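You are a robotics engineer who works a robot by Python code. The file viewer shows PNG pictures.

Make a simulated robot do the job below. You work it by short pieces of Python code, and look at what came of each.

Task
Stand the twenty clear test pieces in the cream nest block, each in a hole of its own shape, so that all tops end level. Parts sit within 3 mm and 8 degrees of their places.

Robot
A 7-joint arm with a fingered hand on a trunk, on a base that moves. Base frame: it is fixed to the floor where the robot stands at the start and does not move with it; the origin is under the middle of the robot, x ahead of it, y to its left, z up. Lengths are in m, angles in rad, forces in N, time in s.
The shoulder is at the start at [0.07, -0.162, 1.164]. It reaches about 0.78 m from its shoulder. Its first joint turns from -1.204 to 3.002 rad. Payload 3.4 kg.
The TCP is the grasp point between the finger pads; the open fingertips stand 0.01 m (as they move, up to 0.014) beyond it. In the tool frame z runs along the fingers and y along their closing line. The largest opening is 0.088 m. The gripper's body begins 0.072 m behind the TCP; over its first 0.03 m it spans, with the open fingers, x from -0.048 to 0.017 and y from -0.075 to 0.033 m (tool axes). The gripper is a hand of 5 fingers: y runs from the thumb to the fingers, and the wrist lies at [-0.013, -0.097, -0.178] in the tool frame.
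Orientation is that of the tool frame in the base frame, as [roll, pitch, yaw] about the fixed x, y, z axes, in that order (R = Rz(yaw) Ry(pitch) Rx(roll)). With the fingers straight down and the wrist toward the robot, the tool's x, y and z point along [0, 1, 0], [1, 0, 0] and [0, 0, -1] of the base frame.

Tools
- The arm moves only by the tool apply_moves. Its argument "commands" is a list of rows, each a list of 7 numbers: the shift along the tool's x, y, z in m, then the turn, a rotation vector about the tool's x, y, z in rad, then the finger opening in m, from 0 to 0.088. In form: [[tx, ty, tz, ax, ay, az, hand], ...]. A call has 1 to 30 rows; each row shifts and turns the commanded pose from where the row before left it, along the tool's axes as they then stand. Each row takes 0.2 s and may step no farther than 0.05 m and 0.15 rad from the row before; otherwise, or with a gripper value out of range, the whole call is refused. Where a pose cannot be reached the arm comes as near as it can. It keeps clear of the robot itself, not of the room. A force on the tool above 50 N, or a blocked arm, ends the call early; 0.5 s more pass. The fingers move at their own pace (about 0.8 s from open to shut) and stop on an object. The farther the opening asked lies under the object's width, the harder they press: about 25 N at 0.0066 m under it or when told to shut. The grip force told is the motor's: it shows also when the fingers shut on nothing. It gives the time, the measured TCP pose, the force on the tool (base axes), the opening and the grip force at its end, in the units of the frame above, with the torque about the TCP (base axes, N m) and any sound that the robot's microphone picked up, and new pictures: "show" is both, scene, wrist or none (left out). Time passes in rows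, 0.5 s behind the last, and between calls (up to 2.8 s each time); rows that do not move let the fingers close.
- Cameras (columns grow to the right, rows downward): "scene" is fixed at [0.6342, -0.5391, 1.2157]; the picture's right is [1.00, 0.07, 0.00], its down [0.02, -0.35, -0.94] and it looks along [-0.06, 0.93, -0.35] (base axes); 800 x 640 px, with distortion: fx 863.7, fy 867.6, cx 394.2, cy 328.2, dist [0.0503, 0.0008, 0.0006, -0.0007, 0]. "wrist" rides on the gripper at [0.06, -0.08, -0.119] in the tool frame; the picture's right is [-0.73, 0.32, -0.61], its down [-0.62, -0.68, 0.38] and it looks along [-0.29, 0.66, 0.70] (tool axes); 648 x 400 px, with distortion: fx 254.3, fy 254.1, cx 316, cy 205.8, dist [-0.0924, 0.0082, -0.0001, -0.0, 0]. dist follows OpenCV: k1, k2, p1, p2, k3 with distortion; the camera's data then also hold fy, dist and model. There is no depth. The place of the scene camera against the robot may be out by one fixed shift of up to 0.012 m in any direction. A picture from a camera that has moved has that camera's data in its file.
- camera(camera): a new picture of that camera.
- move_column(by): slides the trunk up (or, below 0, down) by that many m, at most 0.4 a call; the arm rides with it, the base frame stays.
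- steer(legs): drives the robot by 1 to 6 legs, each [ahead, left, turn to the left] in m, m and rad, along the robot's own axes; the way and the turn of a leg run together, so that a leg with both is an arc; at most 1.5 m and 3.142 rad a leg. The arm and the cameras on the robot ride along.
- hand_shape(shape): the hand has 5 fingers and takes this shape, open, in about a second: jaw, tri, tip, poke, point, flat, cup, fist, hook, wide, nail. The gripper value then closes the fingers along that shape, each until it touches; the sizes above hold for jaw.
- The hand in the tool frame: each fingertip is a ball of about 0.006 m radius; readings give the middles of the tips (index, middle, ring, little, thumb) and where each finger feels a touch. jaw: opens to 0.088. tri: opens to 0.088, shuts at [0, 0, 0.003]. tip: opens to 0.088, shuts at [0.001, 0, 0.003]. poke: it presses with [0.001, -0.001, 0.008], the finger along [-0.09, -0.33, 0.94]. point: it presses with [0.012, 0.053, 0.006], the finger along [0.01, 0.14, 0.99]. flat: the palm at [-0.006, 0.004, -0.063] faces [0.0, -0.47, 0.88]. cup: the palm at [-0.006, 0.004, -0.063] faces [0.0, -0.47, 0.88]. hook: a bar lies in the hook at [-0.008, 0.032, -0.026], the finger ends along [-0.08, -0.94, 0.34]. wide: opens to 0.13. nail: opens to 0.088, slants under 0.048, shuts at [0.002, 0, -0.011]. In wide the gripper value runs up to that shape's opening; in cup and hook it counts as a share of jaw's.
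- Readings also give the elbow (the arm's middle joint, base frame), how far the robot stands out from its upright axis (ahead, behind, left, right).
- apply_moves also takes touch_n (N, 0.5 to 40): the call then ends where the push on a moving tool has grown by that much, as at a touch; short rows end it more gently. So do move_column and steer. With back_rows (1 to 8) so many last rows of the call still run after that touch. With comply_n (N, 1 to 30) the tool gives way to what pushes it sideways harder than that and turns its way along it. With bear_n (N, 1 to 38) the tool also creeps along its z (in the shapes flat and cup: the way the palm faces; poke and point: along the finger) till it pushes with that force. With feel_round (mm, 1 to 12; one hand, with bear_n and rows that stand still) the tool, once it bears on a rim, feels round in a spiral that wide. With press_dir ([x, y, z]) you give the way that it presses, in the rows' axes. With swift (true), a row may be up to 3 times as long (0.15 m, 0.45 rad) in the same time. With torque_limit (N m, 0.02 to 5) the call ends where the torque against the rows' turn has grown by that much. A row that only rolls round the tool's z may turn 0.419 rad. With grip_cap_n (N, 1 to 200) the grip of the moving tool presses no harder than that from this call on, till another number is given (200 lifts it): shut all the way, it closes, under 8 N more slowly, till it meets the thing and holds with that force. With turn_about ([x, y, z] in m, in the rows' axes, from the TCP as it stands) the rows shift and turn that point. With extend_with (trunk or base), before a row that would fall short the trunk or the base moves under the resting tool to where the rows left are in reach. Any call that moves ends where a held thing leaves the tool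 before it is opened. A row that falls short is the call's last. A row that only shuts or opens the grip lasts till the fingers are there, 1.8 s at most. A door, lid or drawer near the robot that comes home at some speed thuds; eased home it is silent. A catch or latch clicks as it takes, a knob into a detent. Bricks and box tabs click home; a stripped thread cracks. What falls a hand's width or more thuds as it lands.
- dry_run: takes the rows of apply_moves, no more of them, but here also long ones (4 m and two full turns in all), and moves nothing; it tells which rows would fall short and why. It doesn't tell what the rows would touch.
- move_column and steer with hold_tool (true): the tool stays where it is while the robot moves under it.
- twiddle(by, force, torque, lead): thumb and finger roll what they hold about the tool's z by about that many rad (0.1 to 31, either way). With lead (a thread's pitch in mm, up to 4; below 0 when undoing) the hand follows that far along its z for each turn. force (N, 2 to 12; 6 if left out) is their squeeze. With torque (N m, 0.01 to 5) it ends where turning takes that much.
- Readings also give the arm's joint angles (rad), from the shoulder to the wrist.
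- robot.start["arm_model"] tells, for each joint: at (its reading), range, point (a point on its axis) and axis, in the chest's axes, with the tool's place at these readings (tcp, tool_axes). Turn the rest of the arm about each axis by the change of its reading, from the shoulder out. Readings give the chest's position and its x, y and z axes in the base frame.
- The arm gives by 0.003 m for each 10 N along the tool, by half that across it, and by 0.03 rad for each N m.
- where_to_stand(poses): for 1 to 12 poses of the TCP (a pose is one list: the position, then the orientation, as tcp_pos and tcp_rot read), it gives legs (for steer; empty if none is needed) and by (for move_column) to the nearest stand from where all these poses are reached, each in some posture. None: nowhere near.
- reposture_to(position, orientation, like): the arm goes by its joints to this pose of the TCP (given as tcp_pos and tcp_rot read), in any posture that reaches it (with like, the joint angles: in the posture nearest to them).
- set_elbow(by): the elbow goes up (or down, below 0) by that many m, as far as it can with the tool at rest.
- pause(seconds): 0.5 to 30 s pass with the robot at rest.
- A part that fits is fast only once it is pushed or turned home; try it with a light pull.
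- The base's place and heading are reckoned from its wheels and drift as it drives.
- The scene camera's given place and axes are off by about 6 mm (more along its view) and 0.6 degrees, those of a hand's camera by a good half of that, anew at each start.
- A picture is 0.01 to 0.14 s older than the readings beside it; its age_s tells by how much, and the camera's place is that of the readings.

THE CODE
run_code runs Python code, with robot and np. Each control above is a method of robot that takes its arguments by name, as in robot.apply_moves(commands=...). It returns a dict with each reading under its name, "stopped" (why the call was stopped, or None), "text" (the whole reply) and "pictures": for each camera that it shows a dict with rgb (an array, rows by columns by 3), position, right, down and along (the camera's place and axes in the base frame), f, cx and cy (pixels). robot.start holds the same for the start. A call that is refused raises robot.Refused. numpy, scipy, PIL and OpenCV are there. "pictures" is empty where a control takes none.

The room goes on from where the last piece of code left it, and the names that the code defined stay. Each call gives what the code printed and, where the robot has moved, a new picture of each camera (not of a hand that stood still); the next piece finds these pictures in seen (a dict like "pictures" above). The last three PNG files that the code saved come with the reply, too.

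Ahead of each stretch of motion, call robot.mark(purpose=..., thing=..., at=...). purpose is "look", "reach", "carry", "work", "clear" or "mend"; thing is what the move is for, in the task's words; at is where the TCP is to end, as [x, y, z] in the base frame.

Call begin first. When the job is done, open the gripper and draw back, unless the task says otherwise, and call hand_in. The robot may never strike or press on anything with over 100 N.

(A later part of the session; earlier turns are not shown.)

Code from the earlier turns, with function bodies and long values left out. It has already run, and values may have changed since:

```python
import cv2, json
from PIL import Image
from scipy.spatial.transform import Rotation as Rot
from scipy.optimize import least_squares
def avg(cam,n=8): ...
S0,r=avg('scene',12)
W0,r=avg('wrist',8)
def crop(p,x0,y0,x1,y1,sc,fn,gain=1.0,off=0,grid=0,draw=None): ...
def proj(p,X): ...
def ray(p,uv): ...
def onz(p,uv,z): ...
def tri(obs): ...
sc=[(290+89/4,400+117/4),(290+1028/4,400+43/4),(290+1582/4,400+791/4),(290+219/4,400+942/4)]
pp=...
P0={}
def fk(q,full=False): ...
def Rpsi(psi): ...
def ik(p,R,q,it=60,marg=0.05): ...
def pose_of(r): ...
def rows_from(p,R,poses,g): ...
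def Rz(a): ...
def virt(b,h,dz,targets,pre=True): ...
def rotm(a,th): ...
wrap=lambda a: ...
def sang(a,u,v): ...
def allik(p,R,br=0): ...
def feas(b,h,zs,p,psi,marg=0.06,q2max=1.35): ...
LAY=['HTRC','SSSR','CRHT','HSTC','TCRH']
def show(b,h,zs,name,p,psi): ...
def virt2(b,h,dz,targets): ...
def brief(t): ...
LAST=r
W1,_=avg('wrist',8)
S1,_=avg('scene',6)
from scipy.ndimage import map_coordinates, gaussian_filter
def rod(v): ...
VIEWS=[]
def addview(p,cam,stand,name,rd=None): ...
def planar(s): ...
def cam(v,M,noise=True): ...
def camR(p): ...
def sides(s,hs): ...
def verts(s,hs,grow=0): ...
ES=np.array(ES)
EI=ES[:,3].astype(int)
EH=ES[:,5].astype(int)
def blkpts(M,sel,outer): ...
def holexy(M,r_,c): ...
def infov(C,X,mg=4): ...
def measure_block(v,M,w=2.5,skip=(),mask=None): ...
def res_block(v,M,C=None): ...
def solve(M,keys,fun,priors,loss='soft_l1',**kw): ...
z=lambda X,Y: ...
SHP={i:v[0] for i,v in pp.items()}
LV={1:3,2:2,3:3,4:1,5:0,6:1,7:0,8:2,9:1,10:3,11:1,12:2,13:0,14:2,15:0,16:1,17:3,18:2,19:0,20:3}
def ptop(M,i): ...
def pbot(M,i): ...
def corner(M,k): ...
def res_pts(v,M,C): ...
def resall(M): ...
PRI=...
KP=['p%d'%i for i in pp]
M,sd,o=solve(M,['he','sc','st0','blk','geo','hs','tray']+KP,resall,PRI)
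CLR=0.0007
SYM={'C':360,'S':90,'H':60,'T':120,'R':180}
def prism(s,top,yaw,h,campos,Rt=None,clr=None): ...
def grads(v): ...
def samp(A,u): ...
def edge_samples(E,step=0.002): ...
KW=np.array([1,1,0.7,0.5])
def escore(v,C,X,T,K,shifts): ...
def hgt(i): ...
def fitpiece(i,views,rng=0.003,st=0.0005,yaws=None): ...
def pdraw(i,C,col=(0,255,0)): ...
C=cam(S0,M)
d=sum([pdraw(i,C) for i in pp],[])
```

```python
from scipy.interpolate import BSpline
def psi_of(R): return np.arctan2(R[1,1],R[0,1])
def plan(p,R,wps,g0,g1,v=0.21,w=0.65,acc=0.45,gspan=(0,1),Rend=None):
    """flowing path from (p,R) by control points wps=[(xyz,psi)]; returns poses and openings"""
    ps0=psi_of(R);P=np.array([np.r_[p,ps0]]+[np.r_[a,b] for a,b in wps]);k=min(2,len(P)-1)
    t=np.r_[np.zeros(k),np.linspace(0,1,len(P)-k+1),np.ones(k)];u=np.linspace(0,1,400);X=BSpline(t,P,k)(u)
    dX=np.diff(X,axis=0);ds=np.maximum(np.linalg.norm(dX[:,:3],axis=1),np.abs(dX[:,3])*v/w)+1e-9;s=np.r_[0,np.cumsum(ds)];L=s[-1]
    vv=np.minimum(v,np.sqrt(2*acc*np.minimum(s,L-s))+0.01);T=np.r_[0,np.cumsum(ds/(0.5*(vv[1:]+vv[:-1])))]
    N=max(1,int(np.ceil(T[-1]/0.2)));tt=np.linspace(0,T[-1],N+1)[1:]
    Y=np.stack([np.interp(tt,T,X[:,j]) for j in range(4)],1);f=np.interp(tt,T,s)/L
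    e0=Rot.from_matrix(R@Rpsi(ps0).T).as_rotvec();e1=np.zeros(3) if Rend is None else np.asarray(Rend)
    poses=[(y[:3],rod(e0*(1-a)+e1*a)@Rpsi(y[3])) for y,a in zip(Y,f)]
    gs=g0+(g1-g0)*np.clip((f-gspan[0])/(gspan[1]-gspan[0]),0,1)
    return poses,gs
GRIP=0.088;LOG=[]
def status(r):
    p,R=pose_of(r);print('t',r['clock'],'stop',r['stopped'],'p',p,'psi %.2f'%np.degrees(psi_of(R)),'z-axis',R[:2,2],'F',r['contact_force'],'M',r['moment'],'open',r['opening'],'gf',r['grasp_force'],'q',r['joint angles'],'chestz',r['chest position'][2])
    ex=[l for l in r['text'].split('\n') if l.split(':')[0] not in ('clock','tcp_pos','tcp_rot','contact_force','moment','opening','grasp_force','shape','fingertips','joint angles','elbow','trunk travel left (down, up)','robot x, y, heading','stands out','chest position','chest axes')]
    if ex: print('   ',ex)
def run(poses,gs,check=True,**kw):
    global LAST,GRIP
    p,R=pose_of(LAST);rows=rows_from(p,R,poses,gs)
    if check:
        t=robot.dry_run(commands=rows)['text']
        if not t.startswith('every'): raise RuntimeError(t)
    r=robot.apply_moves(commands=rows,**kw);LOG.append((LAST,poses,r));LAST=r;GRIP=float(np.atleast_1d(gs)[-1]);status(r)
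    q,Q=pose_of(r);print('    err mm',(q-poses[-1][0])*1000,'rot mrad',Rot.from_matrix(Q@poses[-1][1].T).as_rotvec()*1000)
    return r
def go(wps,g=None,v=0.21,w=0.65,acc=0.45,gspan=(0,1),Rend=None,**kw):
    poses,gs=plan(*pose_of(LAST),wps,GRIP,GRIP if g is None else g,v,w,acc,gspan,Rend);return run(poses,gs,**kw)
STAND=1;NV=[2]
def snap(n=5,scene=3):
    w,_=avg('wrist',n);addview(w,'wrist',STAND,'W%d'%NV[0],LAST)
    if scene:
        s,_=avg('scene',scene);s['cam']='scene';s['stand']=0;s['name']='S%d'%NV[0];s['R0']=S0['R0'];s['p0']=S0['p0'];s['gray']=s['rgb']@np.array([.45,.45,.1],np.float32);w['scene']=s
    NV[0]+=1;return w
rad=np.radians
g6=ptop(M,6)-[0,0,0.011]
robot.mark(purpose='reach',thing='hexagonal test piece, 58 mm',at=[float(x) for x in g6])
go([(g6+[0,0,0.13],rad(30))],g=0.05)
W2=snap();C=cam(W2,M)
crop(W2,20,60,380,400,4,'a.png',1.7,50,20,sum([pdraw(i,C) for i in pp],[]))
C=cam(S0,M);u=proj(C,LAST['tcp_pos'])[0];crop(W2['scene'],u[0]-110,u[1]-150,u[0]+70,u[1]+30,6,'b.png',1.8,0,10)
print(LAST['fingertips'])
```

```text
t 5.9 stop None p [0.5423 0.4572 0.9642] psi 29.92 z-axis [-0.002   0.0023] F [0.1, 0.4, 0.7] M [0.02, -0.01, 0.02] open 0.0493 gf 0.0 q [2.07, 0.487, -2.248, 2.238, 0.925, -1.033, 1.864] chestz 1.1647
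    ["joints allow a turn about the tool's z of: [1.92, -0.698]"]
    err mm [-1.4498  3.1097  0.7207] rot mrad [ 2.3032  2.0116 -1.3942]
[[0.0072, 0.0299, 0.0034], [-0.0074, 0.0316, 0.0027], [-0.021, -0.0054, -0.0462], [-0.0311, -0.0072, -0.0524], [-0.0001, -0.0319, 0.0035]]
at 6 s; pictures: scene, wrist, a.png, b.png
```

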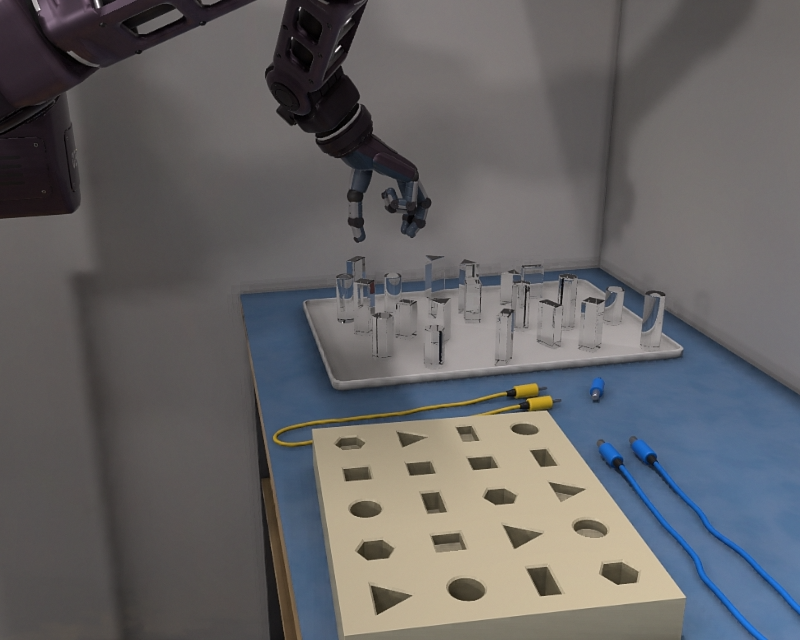

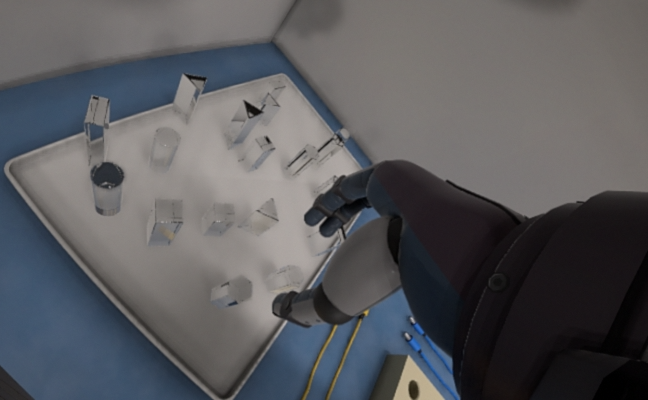

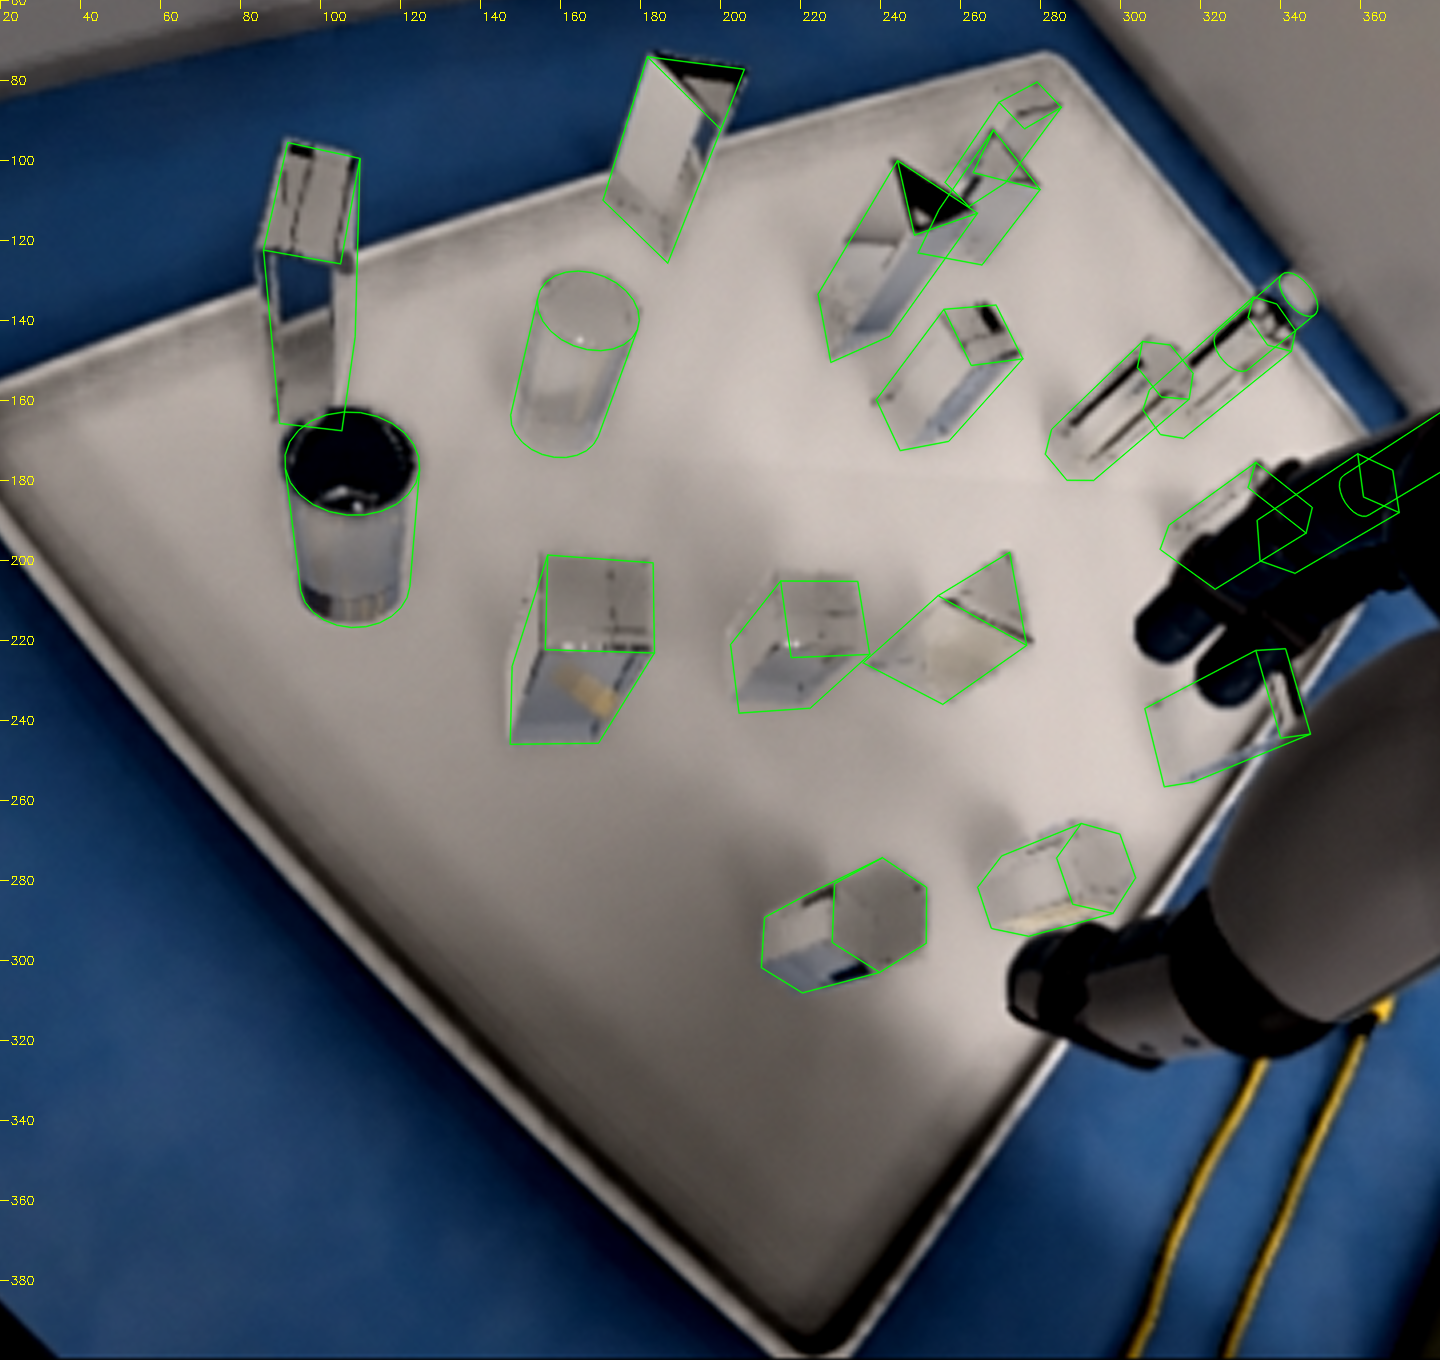

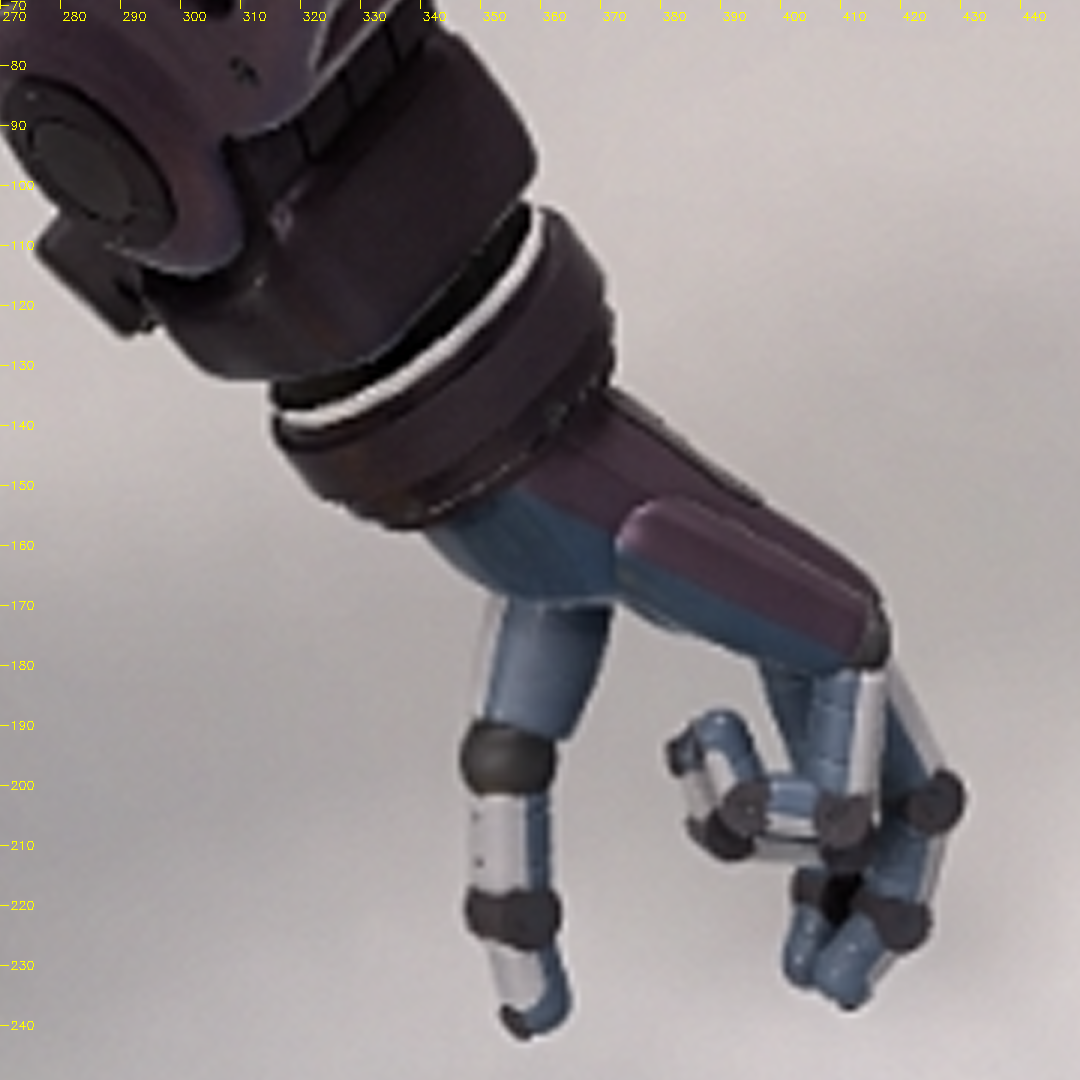

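```python
def rel(p,r):
    t,R=pose_of(r);return R.T@(p['p0']-t),p['R0']@R
for v in VIEWS[1:]: print(v['name'],*rel(v,v['rd'])[:1],rel(v,v['rd'])[1].ravel())
print(LAST['pictures'].keys(), LAST['pictures']['wrist']['position'] if LAST['pictures'] else None, W2['position'])
def ballpts(C,c,r=0.006):
    d=c-C['position'];d/=np.linalg.norm(d);a=np.cross(d,[0.3,0.2,1]);a/=np.linalg.norm(a);b=np.cross(d,a);t=np.linspace(0,2*np.pi,24)
    return proj(C,c+r*(np.outer(np.cos(t),a)+np.outer(np.sin(t),b)))
def tipdraw(C,rd):
    t,R=pose_of(rd);return [(ballpts(C,t+R@np.array(rd['fingertips'][k])),(255,255,0),True) for k in (0,1,4)]
o1=crop(W2,255,185,365,335,6,None,3,0,10,tipdraw(cam(W2,M),W2['rd']))
o2=crop(W1,245,175,365,365,900/190,None,3,0,10,tipdraw(cam(W1,M),W1['rd']))
Image.fromarray(np.hstack([o1[:899],o2[:899]])).save('a.png')
C=cam(S0,M);crop(W2['scene'],335,190,440,250,12,'b.png',1.8,0,10,tipdraw(C,W2['rd']))
```

```text
W0 [ 0.0627 -0.079  -0.1175] [-0.7276  0.3202 -0.6067 -0.6213 -0.6824  0.385  -0.2908  0.6571  0.6955]
W1 [ 0.061  -0.0782 -0.1205] [-0.7267  0.3217 -0.607  -0.6232 -0.6805  0.3854 -0.2891  0.6583  0.695 ]
W2 [ 0.0597 -0.0782 -0.118 ] [-0.7256  0.3258 -0.6061 -0.6249 -0.6809  0.3821 -0.2882  0.656   0.6976]
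dict_keys([]) None [0.445  0.4697 1.0824]
at 6 s; pictures: a.png, b.png
```

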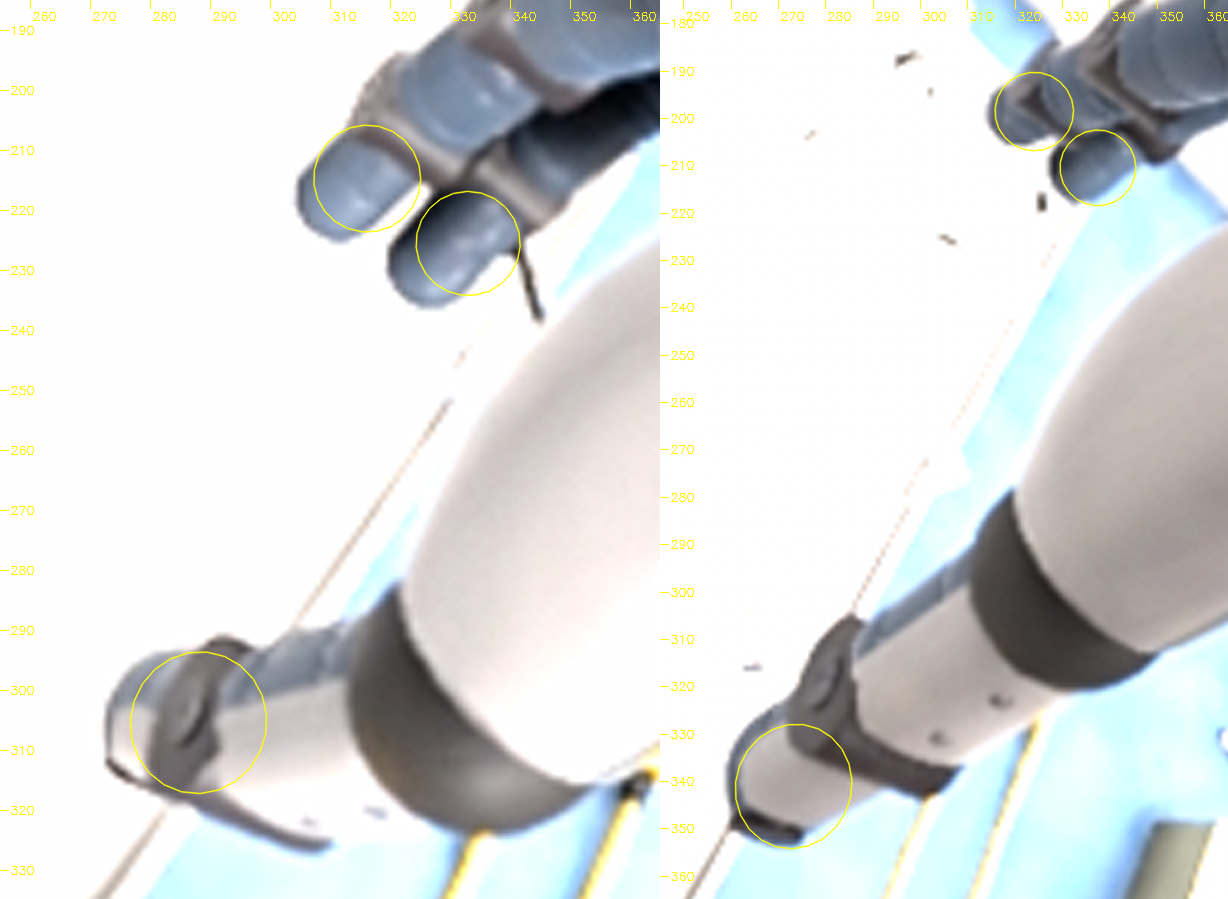

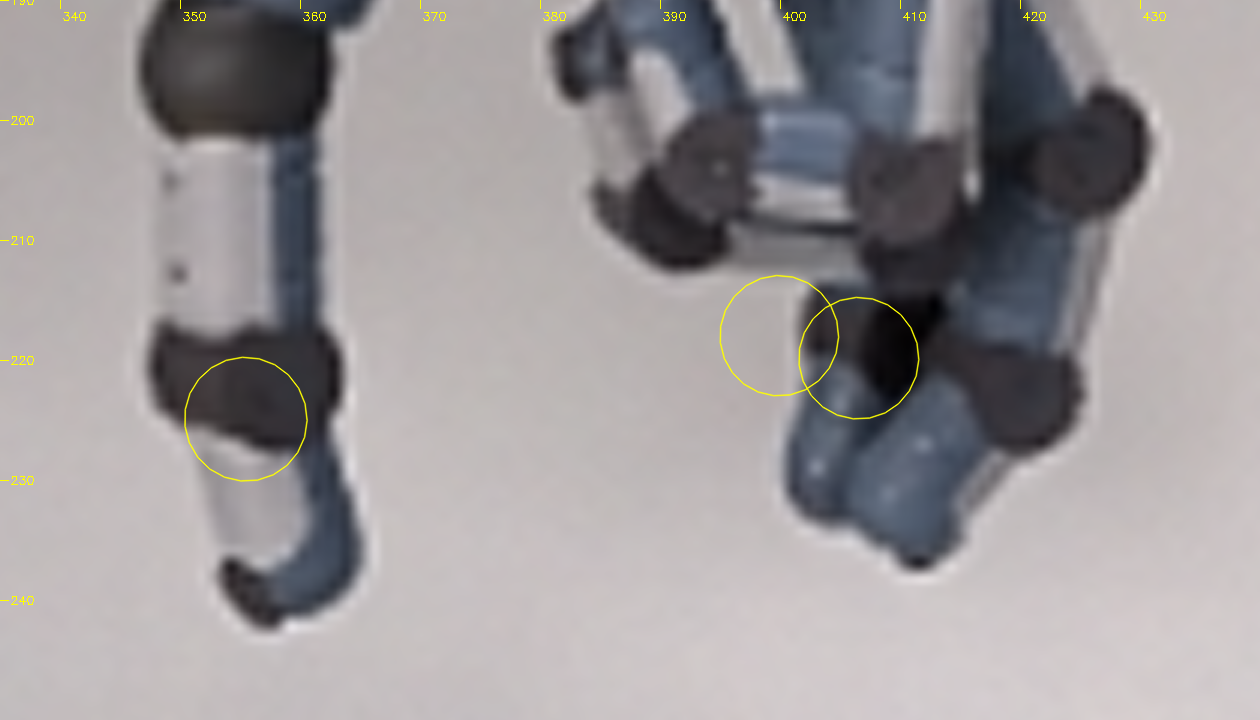

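```python
W0['scene']=S0;W1['scene']=S1
C=cam(S0,M);os_=[]
for w in (W0,W1,W2):
    t,R=pose_of(w['rd'])
    if w is W0:
        Q,tt=planar(M['st0']);rd=dict(w['rd']);rd['tcp_pos']=Q@t+tt
    else: rd=w['rd']
    u=proj(C,rd['tcp_pos'])[0];hw=110 if w is W0 else 55
    os_.append(crop(w['scene'],round(u[0])-hw,round(u[1])-hw*0.4,round(u[0])+hw,round(u[1])+hw*0.4,770/hw,None,2.2,0,10,tipdraw(C,rd)))
Image.fromarray(np.vstack([o[:,:1538] for o in os_])).save('a.png')
```

```text
at 6 s; pictures: a.png
```

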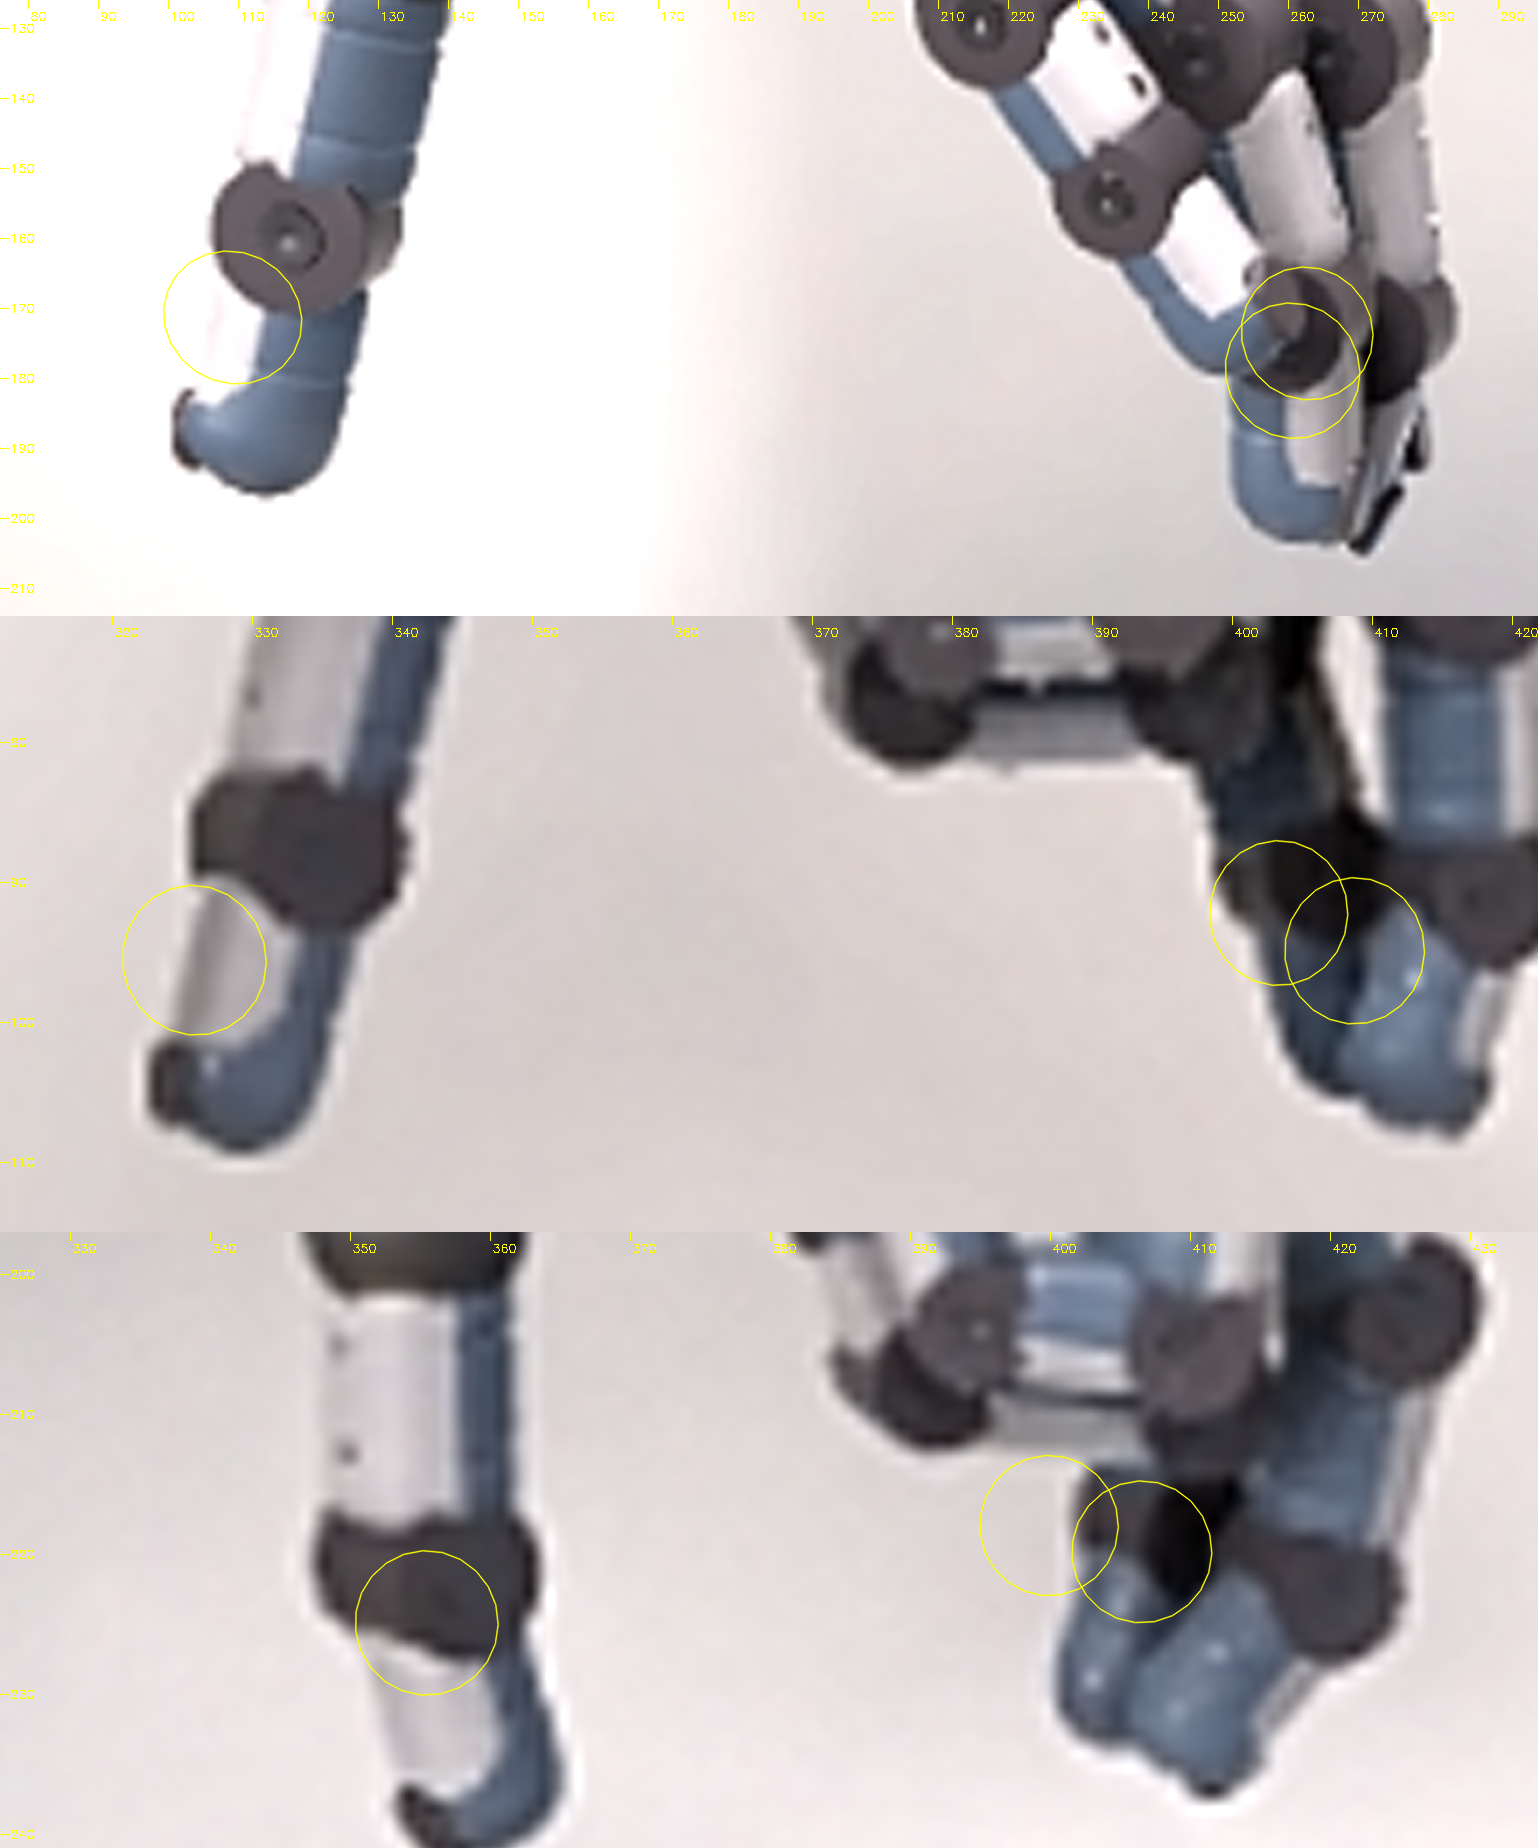

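```python
MT=np.array([0.0605,-0.0795,-0.119]); MR=Rot.from_matrix([rel(v,v['rd'])[1] for v in VIEWS[1:]]).mean().as_matrix()
def tool_nom(v):
    R=v['R0'].T@MR; return v['p0']-R@MT,R
def tool(v,M):
    t,R=tool_nom(v);e=M.get('n_'+v['name'])
    if e is not None: Q=rod(e[3:]);t=v['p0']+e[:3]+Q@(t-v['p0']);R=Q@R
    s=M.get('st%d'%v['stand'])
    if s is not None: Q,tt=planar(s);t=Q@t+tt;R=Q@R
    return t,R
W2['tipw']={0:(310.8,217.5),1:(326.3,228.8),4:(283.8,304.5)};W2['tips']={4:(359.7,236),1:(409.5,231.3),0:(404.5,228.7)}
W1['tipw']={0:(320.3,198.7),1:(333.8,210.8),4:(271,340.5)};W1['tips']={4:(329.5,104.2),1:(412.7,102.8),0:(407.7,100.3)};W0['tips']={4:(113.5,187)}
def res_tips(v,M,C,CS):
    t,R=tool(v,M);ft=np.array(v['rd']['fingertips'])+[0,0,0.0007];out=[]
    for k,u in v.get('tipw',{}).items(): out.append(proj(C,t+R@ft[k])[0]-u)
    for k,u in v.get('tips',{}).items(): out.append(proj(CS,t+R@ft[k])[0]-u)
    return np.concatenate(out) if out else np.zeros(0)
def handmask(v):
    g=v['rgb'].mean(-1);m_=np.zeros(g.shape,np.uint8)
    cv2.fillPoly(m_,[np.array([(648,185),(530,205),(410,152),(372,158),(325,180),(296,212),(300,240),(322,245),(312,280),(262,288),(252,350),(280,362),(345,325),(400,300),(445,360),(445,400),(648,400)])],1)
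    return m_.astype(bool)
def measure_pieces(v,M,ids,w=1.5):
    C=cam(v,M);gx,gy=grads(v);out={}
    for i in ids:
        X,T,K=edge_samples(prism(SHP[i],ptop(M,i),M['p%d'%i][2],hgt(i),C['position']),0.003);k_=K!=3;X,T,K=X[k_],T[k_],K[k_]
        u=proj(C,X);t=proj(C,X+1e-3*T)-u;nn=np.c_[-t[:,1],t[:,0]]/np.linalg.norm(t,axis=1)[:,None];ok=infov(C,X,4)
        if not ok.any(): continue
        if 'mask' in v: ok&=~v['mask'][np.clip(u[:,1].astype(int),0,399),np.clip(u[:,0].astype(int),0,647)]
        ts=np.arange(-w,w+.01,.125);U=(u[:,None]+ts[None,:,None]*nn[:,None]).astype(np.float32)
        g=cv2.remap(gx,U[...,0],U[...,1],cv2.INTER_CUBIC)*nn[:,None,0:1]+cv2.remap(gy,U[...,0],U[...,1],cv2.INTER_CUBIC)*nn[:,None,1:2];g=np.sqrt((g*g).mean(-1))
        k=g.argmax(1);ok&=(k>0)&(k<len(ts)-1)&(g.max(1)>0.015)
        loc=(X-ptop(M,i))@Rz(M['p%d'%i][2]);loc[:,2]/=hgt(i)
        if ok.sum()>5: out[i]=(loc[ok],(u+ts[k][:,None]*nn)[ok],nn[ok])
    v['pe']=out;return sum(len(o[0]) for o in out.values())
M['shr']=np.array([0.])
def res_pieces(v,M,C,ids=None):
    X=[];U=[];N=[]
    for i,(loc,u,nn) in v['pe'].items():
        if ids is not None and i not in ids: continue
        a=M['p%d'%i][2] ;c,s=np.cos(a),np.sin(a);L=loc*[1+M['shr'][0],1+M['shr'][0],hgt(i)]
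        X.append(np.c_[c*L[:,0]-s*L[:,1],s*L[:,0]+c*L[:,1],L[:,2]]+ptop(M,i));U.append(u);N.append(nn)
    if not X: return np.zeros(0)
    return ((proj(C,np.vstack(X))-np.vstack(U))*np.vstack(N)).sum(1)
def resall(M):
    out=[];CS=cam(S0,M)
    for v in VIEWS:
        C=cam(v,M)
        if 'be' in v: out.append(res_block(v,M,C)/0.45)
        if 'pe' in v: out.append(res_pieces(v,M,C)/0.7)
        if 'tips' in v or 'tipw' in v: out.append(res_tips(v,M,C,CS)/0.8)
    return np.concatenate(out)
for v in (W1,W2): v['mask']=handmask(v)
PRI['he']=(0,np.array([.003,.003,.005,.005,.005,.005]));PRI['sc']=(0,np.array([.012,.012,.014,.008,.008,.008]))
for i in pp: PRI['p%d'%i]=(M['p%d'%i].copy(),np.array([1,1,0.2]))
KG=['he','sc','st0','blk','geo','hs','tray','shr']
for it in range(2):
    print([measure_block(v,M,2,mask=v.get('mask')) for v in VIEWS],[measure_pieces(v,M,list(pp)) for v in VIEWS])
    M,sd,o=solve(M,KG+KP,resall,PRI)
def report(keys=KG,views=None):
    for k in keys: print(k,M[k],sd.get(k))
    for v in views or VIEWS:
        C=cam(v,M);print(v['name'],'blk %.2f'%np.std(res_block(v,M,C)) if 'be' in v and len(v['be'][0]) else '','pcs %.2f'%np.std(res_pieces(v,M,C)) if v.get('pe') else '',np.round(res_tips(v,M,C,cam(S0,M)),1) if 'rd' in v else '',M.get('n_'+v['name'],''))
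report()
for i in pp: print(i,SHP[i],M['p%d'%i][:2],np.degrees(M['p%d'%i][2]).round(1),end=' | ')
```

```text
[np.int64(463), np.int64(464), np.int64(69), np.int64(31)] [1106, 185, 909, 754]
[np.int64(463), np.int64(464), np.int64(69), np.int64(32)] [1550, 693, 1322, 1204]
he [ 0.0036 -0.0036 -0.0067  0.0015  0.0031 -0.0063] [0.0002 0.0004 0.0005 0.0009 0.0007 0.0012]
sc [-0.0098 -0.0031  0.0096 -0.0001  0.0012 -0.0041] [0.0009 0.0005 0.0005 0.0004 0.0015 0.0006]
st0 [ 0.0003 -0.0089  0.0055] [0.0009 0.0004 0.0005]
blk [0.6425 0.076  0.2343 0.836 ] [0.0008 0.0004 0.0017 0.0004]
geo [0.1164 0.1444 0.0557 0.0555 0.0014] [0.0001 0.0001 0.     0.0001 0.0001]
hs [0.0126 0.0112 0.0121 0.0091 0.0077 0.0157] [0.     0.0001 0.0001 0.0001 0.0001 0.0001]
tray [0.0058 0.8411 0.0079] [65.0205 65.0205  0.0001]
shr [-0.0015] [0.002]
S0 blk 0.21 pcs 5.06  
W0 blk 0.21 pcs 3.85 [0.8 1.7] 
W1 blk 0.17 pcs 2.11 [-0.3  1.7 -0.7  1.  -0.6 -3.9 -0.5 -1.5 -0.6 -1.1 -1.1 -1.4] 
W2 blk 0.60 pcs 1.07 [ 0.   1.5  0.7  0.3  0.   0.7 -0.8 -1.   0.5 -1.5 -1.2 -0.9] 
1 R [0.4869 0.6476] 157.0 | 2 C [0.4777 0.589 ] 2.0 | 3 S [0.5093 0.5419] 69.2 | 4 C [0.5412 0.6225] 11.6 | 5 S [0.5662 0.5296] 73.2 | 6 H [0.5411 0.455 ] -2.0 | 7 H [0.6053 0.4353] 23.7 | 8 T [0.5968 0.69  ] 23.4 | 9 T [0.6121 0.5152] 43.1 | 10 T [0.6468 0.6383] 107.0 | 11 S [0.6549 0.5986] 90.7 | 12 R [0.6907 0.4509] 162.6 | 13 T [0.7111 0.6723] 77.5 | 14 H [0.7173 0.5701] 36.9 | 15 R [0.7439 0.7022] 116.3 | 16 R [0.7515 0.514 ] 37.5 | 17 H [0.7795 0.5771] 34.7 | 18 S [0.8023 0.5035] 58.1 | 19 C [0.847  0.6012] 0.4 | 20 C [0.8788 0.5108] -2.1 |
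at 6 s; pictures: none, as the robot has not moved
```

```python
M['tray']=np.array([M['tray'][0]+M['tray'][1]-0.049,0.049,0.008])
def hgt(i,N=None):
    N=N or M; return N['tray'][1]+LV[i]*N['tray'][2]
def res_pieces(v,M,C,ids=None):
    X=[];U=[];N=[]
    for i,(loc,u,nn) in v['pe'].items():
        if ids is not None and i not in ids: continue
        a=M['p%d'%i][2] ;c,s=np.cos(a),np.sin(a);L=loc*[1+M['shr'][0],1+M['shr'][0],hgt(i,M)]
        X.append(np.c_[c*L[:,0]-s*L[:,1],s*L[:,0]+c*L[:,1],L[:,2]]+ptop(M,i));U.append(u);N.append(nn)
    if not X: return np.zeros(0)
    return ((proj(C,np.vstack(X))-np.vstack(U))*np.vstack(N)).sum(1)
for it in range(3):
    print([measure_block(v,M,2,mask=v.get('mask')) for v in VIEWS],[measure_pieces(v,M,list(pp)) for v in VIEWS])
    M,sd,o=solve(M,KG+KP,resall,PRI)
report()
for v in (W1,W2): M['n_'+v['name']]=np.zeros(6);PRI['n_'+v['name']]=(0,np.array([.001]*3+[.002]*3))
N2,sd2,o2=solve(M,KG+KP+['n_W1','n_W2'],resall,PRI);print(o.cost,o2.cost,N2['n_W1'],N2['n_W2'],N2['he'],N2['tray'],N2['blk'])
for i in pp: print(i,SHP[i],M['p%d'%i][:2],np.degrees(M['p%d'%i][2]).round(1),end=' | ')
```

```text
[np.int64(463), np.int64(464), np.int64(69), np.int64(32)] [1135, 203, 906, 851]
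[np.int64(463), np.int64(464), np.int64(69), np.int64(32)] [1124, 205, 923, 872]
[np.int64(463), np.int64(464), np.int64(69), np.int64(32)] [1110, 202, 913, 875]
he [ 0.0038 -0.0036 -0.0064  0.0016  0.0041 -0.0068] [0.0003 0.0003 0.0005 0.001  0.0012 0.0015]
sc [-0.0096 -0.0026  0.0101 -0.0007  0.0015 -0.0042] [0.0011 0.0005 0.0008 0.0004 0.0019 0.0007]
st0 [ 0.0001 -0.0085  0.0051] [0.0011 0.0005 0.0006]
blk [0.6422 0.0764 0.234  0.8358] [0.0009 0.0004 0.0022 0.0004]
geo [0.1163 0.1444 0.0557 0.0555 0.0014] [0.0001 0.0002 0.0001 0.0001 0.0001]
hs [0.0126 0.0112 0.0121 0.0091 0.0077 0.0157] [0.     0.0001 0.0001 0.0001 0.0001 0.0001]
tray [0.7988 0.0482 0.0079] [0.0004 0.0001 0.0001]
shr [0.0054] [0.0024]
S0 blk 0.21 pcs 0.59  
W0 blk 0.22 pcs 0.48 [0.5 1.3] 
W1 blk 0.18 pcs 0.58 [-0.3  1.6 -0.6  0.9 -0.7 -3.7 -0.4 -1.5 -0.5 -1.1 -1.  -1.4] 
W2 blk 0.59 pcs 0.60 [ 0.   1.5  0.7  0.3 -0.   0.8 -0.7 -0.9  0.7 -1.5 -1.1 -0.8] 
962.9106363756341 928.7876000775515 [-0.      0.0006 -0.0011 -0.0004  0.0005 -0.0006] [ 0.     -0.0006 -0.0017  0.0035  0.0007  0.0007] [ 0.0038 -0.0036 -0.0071  0.0021  0.0044 -0.0057] [0.7974 0.0483 0.008 ] [0.6416 0.0756 0.2338 0.8343]
1 R [0.4867 0.6477] 156.8 | 2 C [0.4777 0.589 ] 14.7 | 3 S [0.5091 0.542 ] 69.9 | 4 C [0.5415 0.6228] -9.5 | 5 S [0.5658 0.5307] 69.9 | 6 H [0.541  0.4551] -3.5 | 7 H [0.6051 0.4357] 21.2 | 8 T [0.5973 0.6901] 22.8 | 9 T [0.6121 0.5155] 44.3 | 10 T [0.6465 0.6382] 106.4 | 11 S [0.6542 0.5984] 94.2 | 12 R [0.6903 0.451 ] 162.5 | 13 T [0.7109 0.6723] 77.2 | 14 H [0.717  0.5699] 24.8 | 15 R [0.7434 0.7027] 112.9 | 16 R [0.7511 0.5139] 37.8 | 17 H [0.7788 0.5768] 37.6 | 18 S [0.8019 0.5036] 57.0 | 19 C [0.8465 0.6009] 9.4 | 20 C [0.8785 0.511 ] -1.5 |
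at 6 s; pictures: none, as the robot has not moved
```

```python
a,poses,r=LOG[-1];pa,Ra=pose_of(a);t1,R1=tool_nom(W1);t2,R2=tool_nom(W2)
pe=t1+R1@Ra.T@(poses[-1][0]-pa);Re=R1@Ra.T@poses[-1][1]
print('by camera pose: err mm',(t2-pe)*1000,Rot.from_matrix(R2@Re.T).as_rotvec()*1000)
M=N2;sd=sd2
def here():
    p=robot.camera(camera='wrist')['pictures']['wrist'];v=dict(p0=np.array(p['position'],float),R0=camR(p),name='_',stand=STAND);return tool(v,M)
CUR=here();RELS=[]
def run(poses,gs,check=True,**kw):
    global LAST,GRIP,CUR
    rows=rows_from(*CUR,poses,gs)
    if check:
        t=robot.dry_run(commands=rows)['text']
        if not t.startswith('every'): raise RuntimeError(t)
    r=robot.apply_moves(commands=rows,**kw);LAST=r;GRIP=float(np.atleast_1d(gs)[-1]);old=CUR;CUR=here();LOG.append((old,poses,r,CUR));status(r)
    q,Q=CUR;print('    cam-tcp',q,'err mm',np.round((q-poses[-1][0])*1000,1),'rot mrad',np.round(Rot.from_matrix(Q@poses[-1][1].T).as_rotvec()*1000,1))
    return r
def go(wps,g=None,v=0.21,w=0.65,acc=0.45,gspan=(0,1),Rend=None,**kw):
    poses,gs=plan(*CUR,wps,GRIP,GRIP if g is None else g,v,w,acc,gspan,Rend);return run(poses,gs,**kw)
go([(ptop(M,6)+[0,0,0.022],rad(27))],g=0.044)
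W3=snap();C=cam(W3,M)
crop(W3,20,60,380,400,4,'a.png',1.7,50,20,sum([pdraw(i,C) for i in pp],[]))
def tipdraw(C,v):
    t,R=tool(v,M);return [(ballpts(C,t+R@np.array(v['rd']['fingertips'][k])),(255,255,0),True) for k in (0,1,4)]
crop(W3,230,190,360,320,8,'b.png',2,20,10,pdraw(6,C)+tipdraw(C,W3))
C=cam(S0,M);crop(W3['scene'],330,260,450,370,10,'c.png',1.8,0,10,pdraw(6,C)+tipdraw(C,W3))
```

```text
by camera pose: err mm [-1.4648  1.9305 -2.0545] [-0.2891  5.4357  0.6913]
t 7.1 stop None p [0.5393 0.4525 0.8779] psi 26.94 z-axis [0.009  0.0012] F [-1.0, -0.6, -0.1] M [-0.01, 0.02, 0.0] open 0.0443 gf 0.0 q [1.798, 0.454, -2.279, 2.185, 0.649, -1.143, 2.021] chestz 1.1627
    ["joints allow a turn about the tool's z of: [1.92, -0.873]"]
    cam-tcp [0.541  0.4523 0.8766] err mm [ 0.7 -2.8  0.9] rot mrad [-0.9 -6.5  1.6]
at 7 s; pictures: scene, wrist, a.png, b.png, c.png
```

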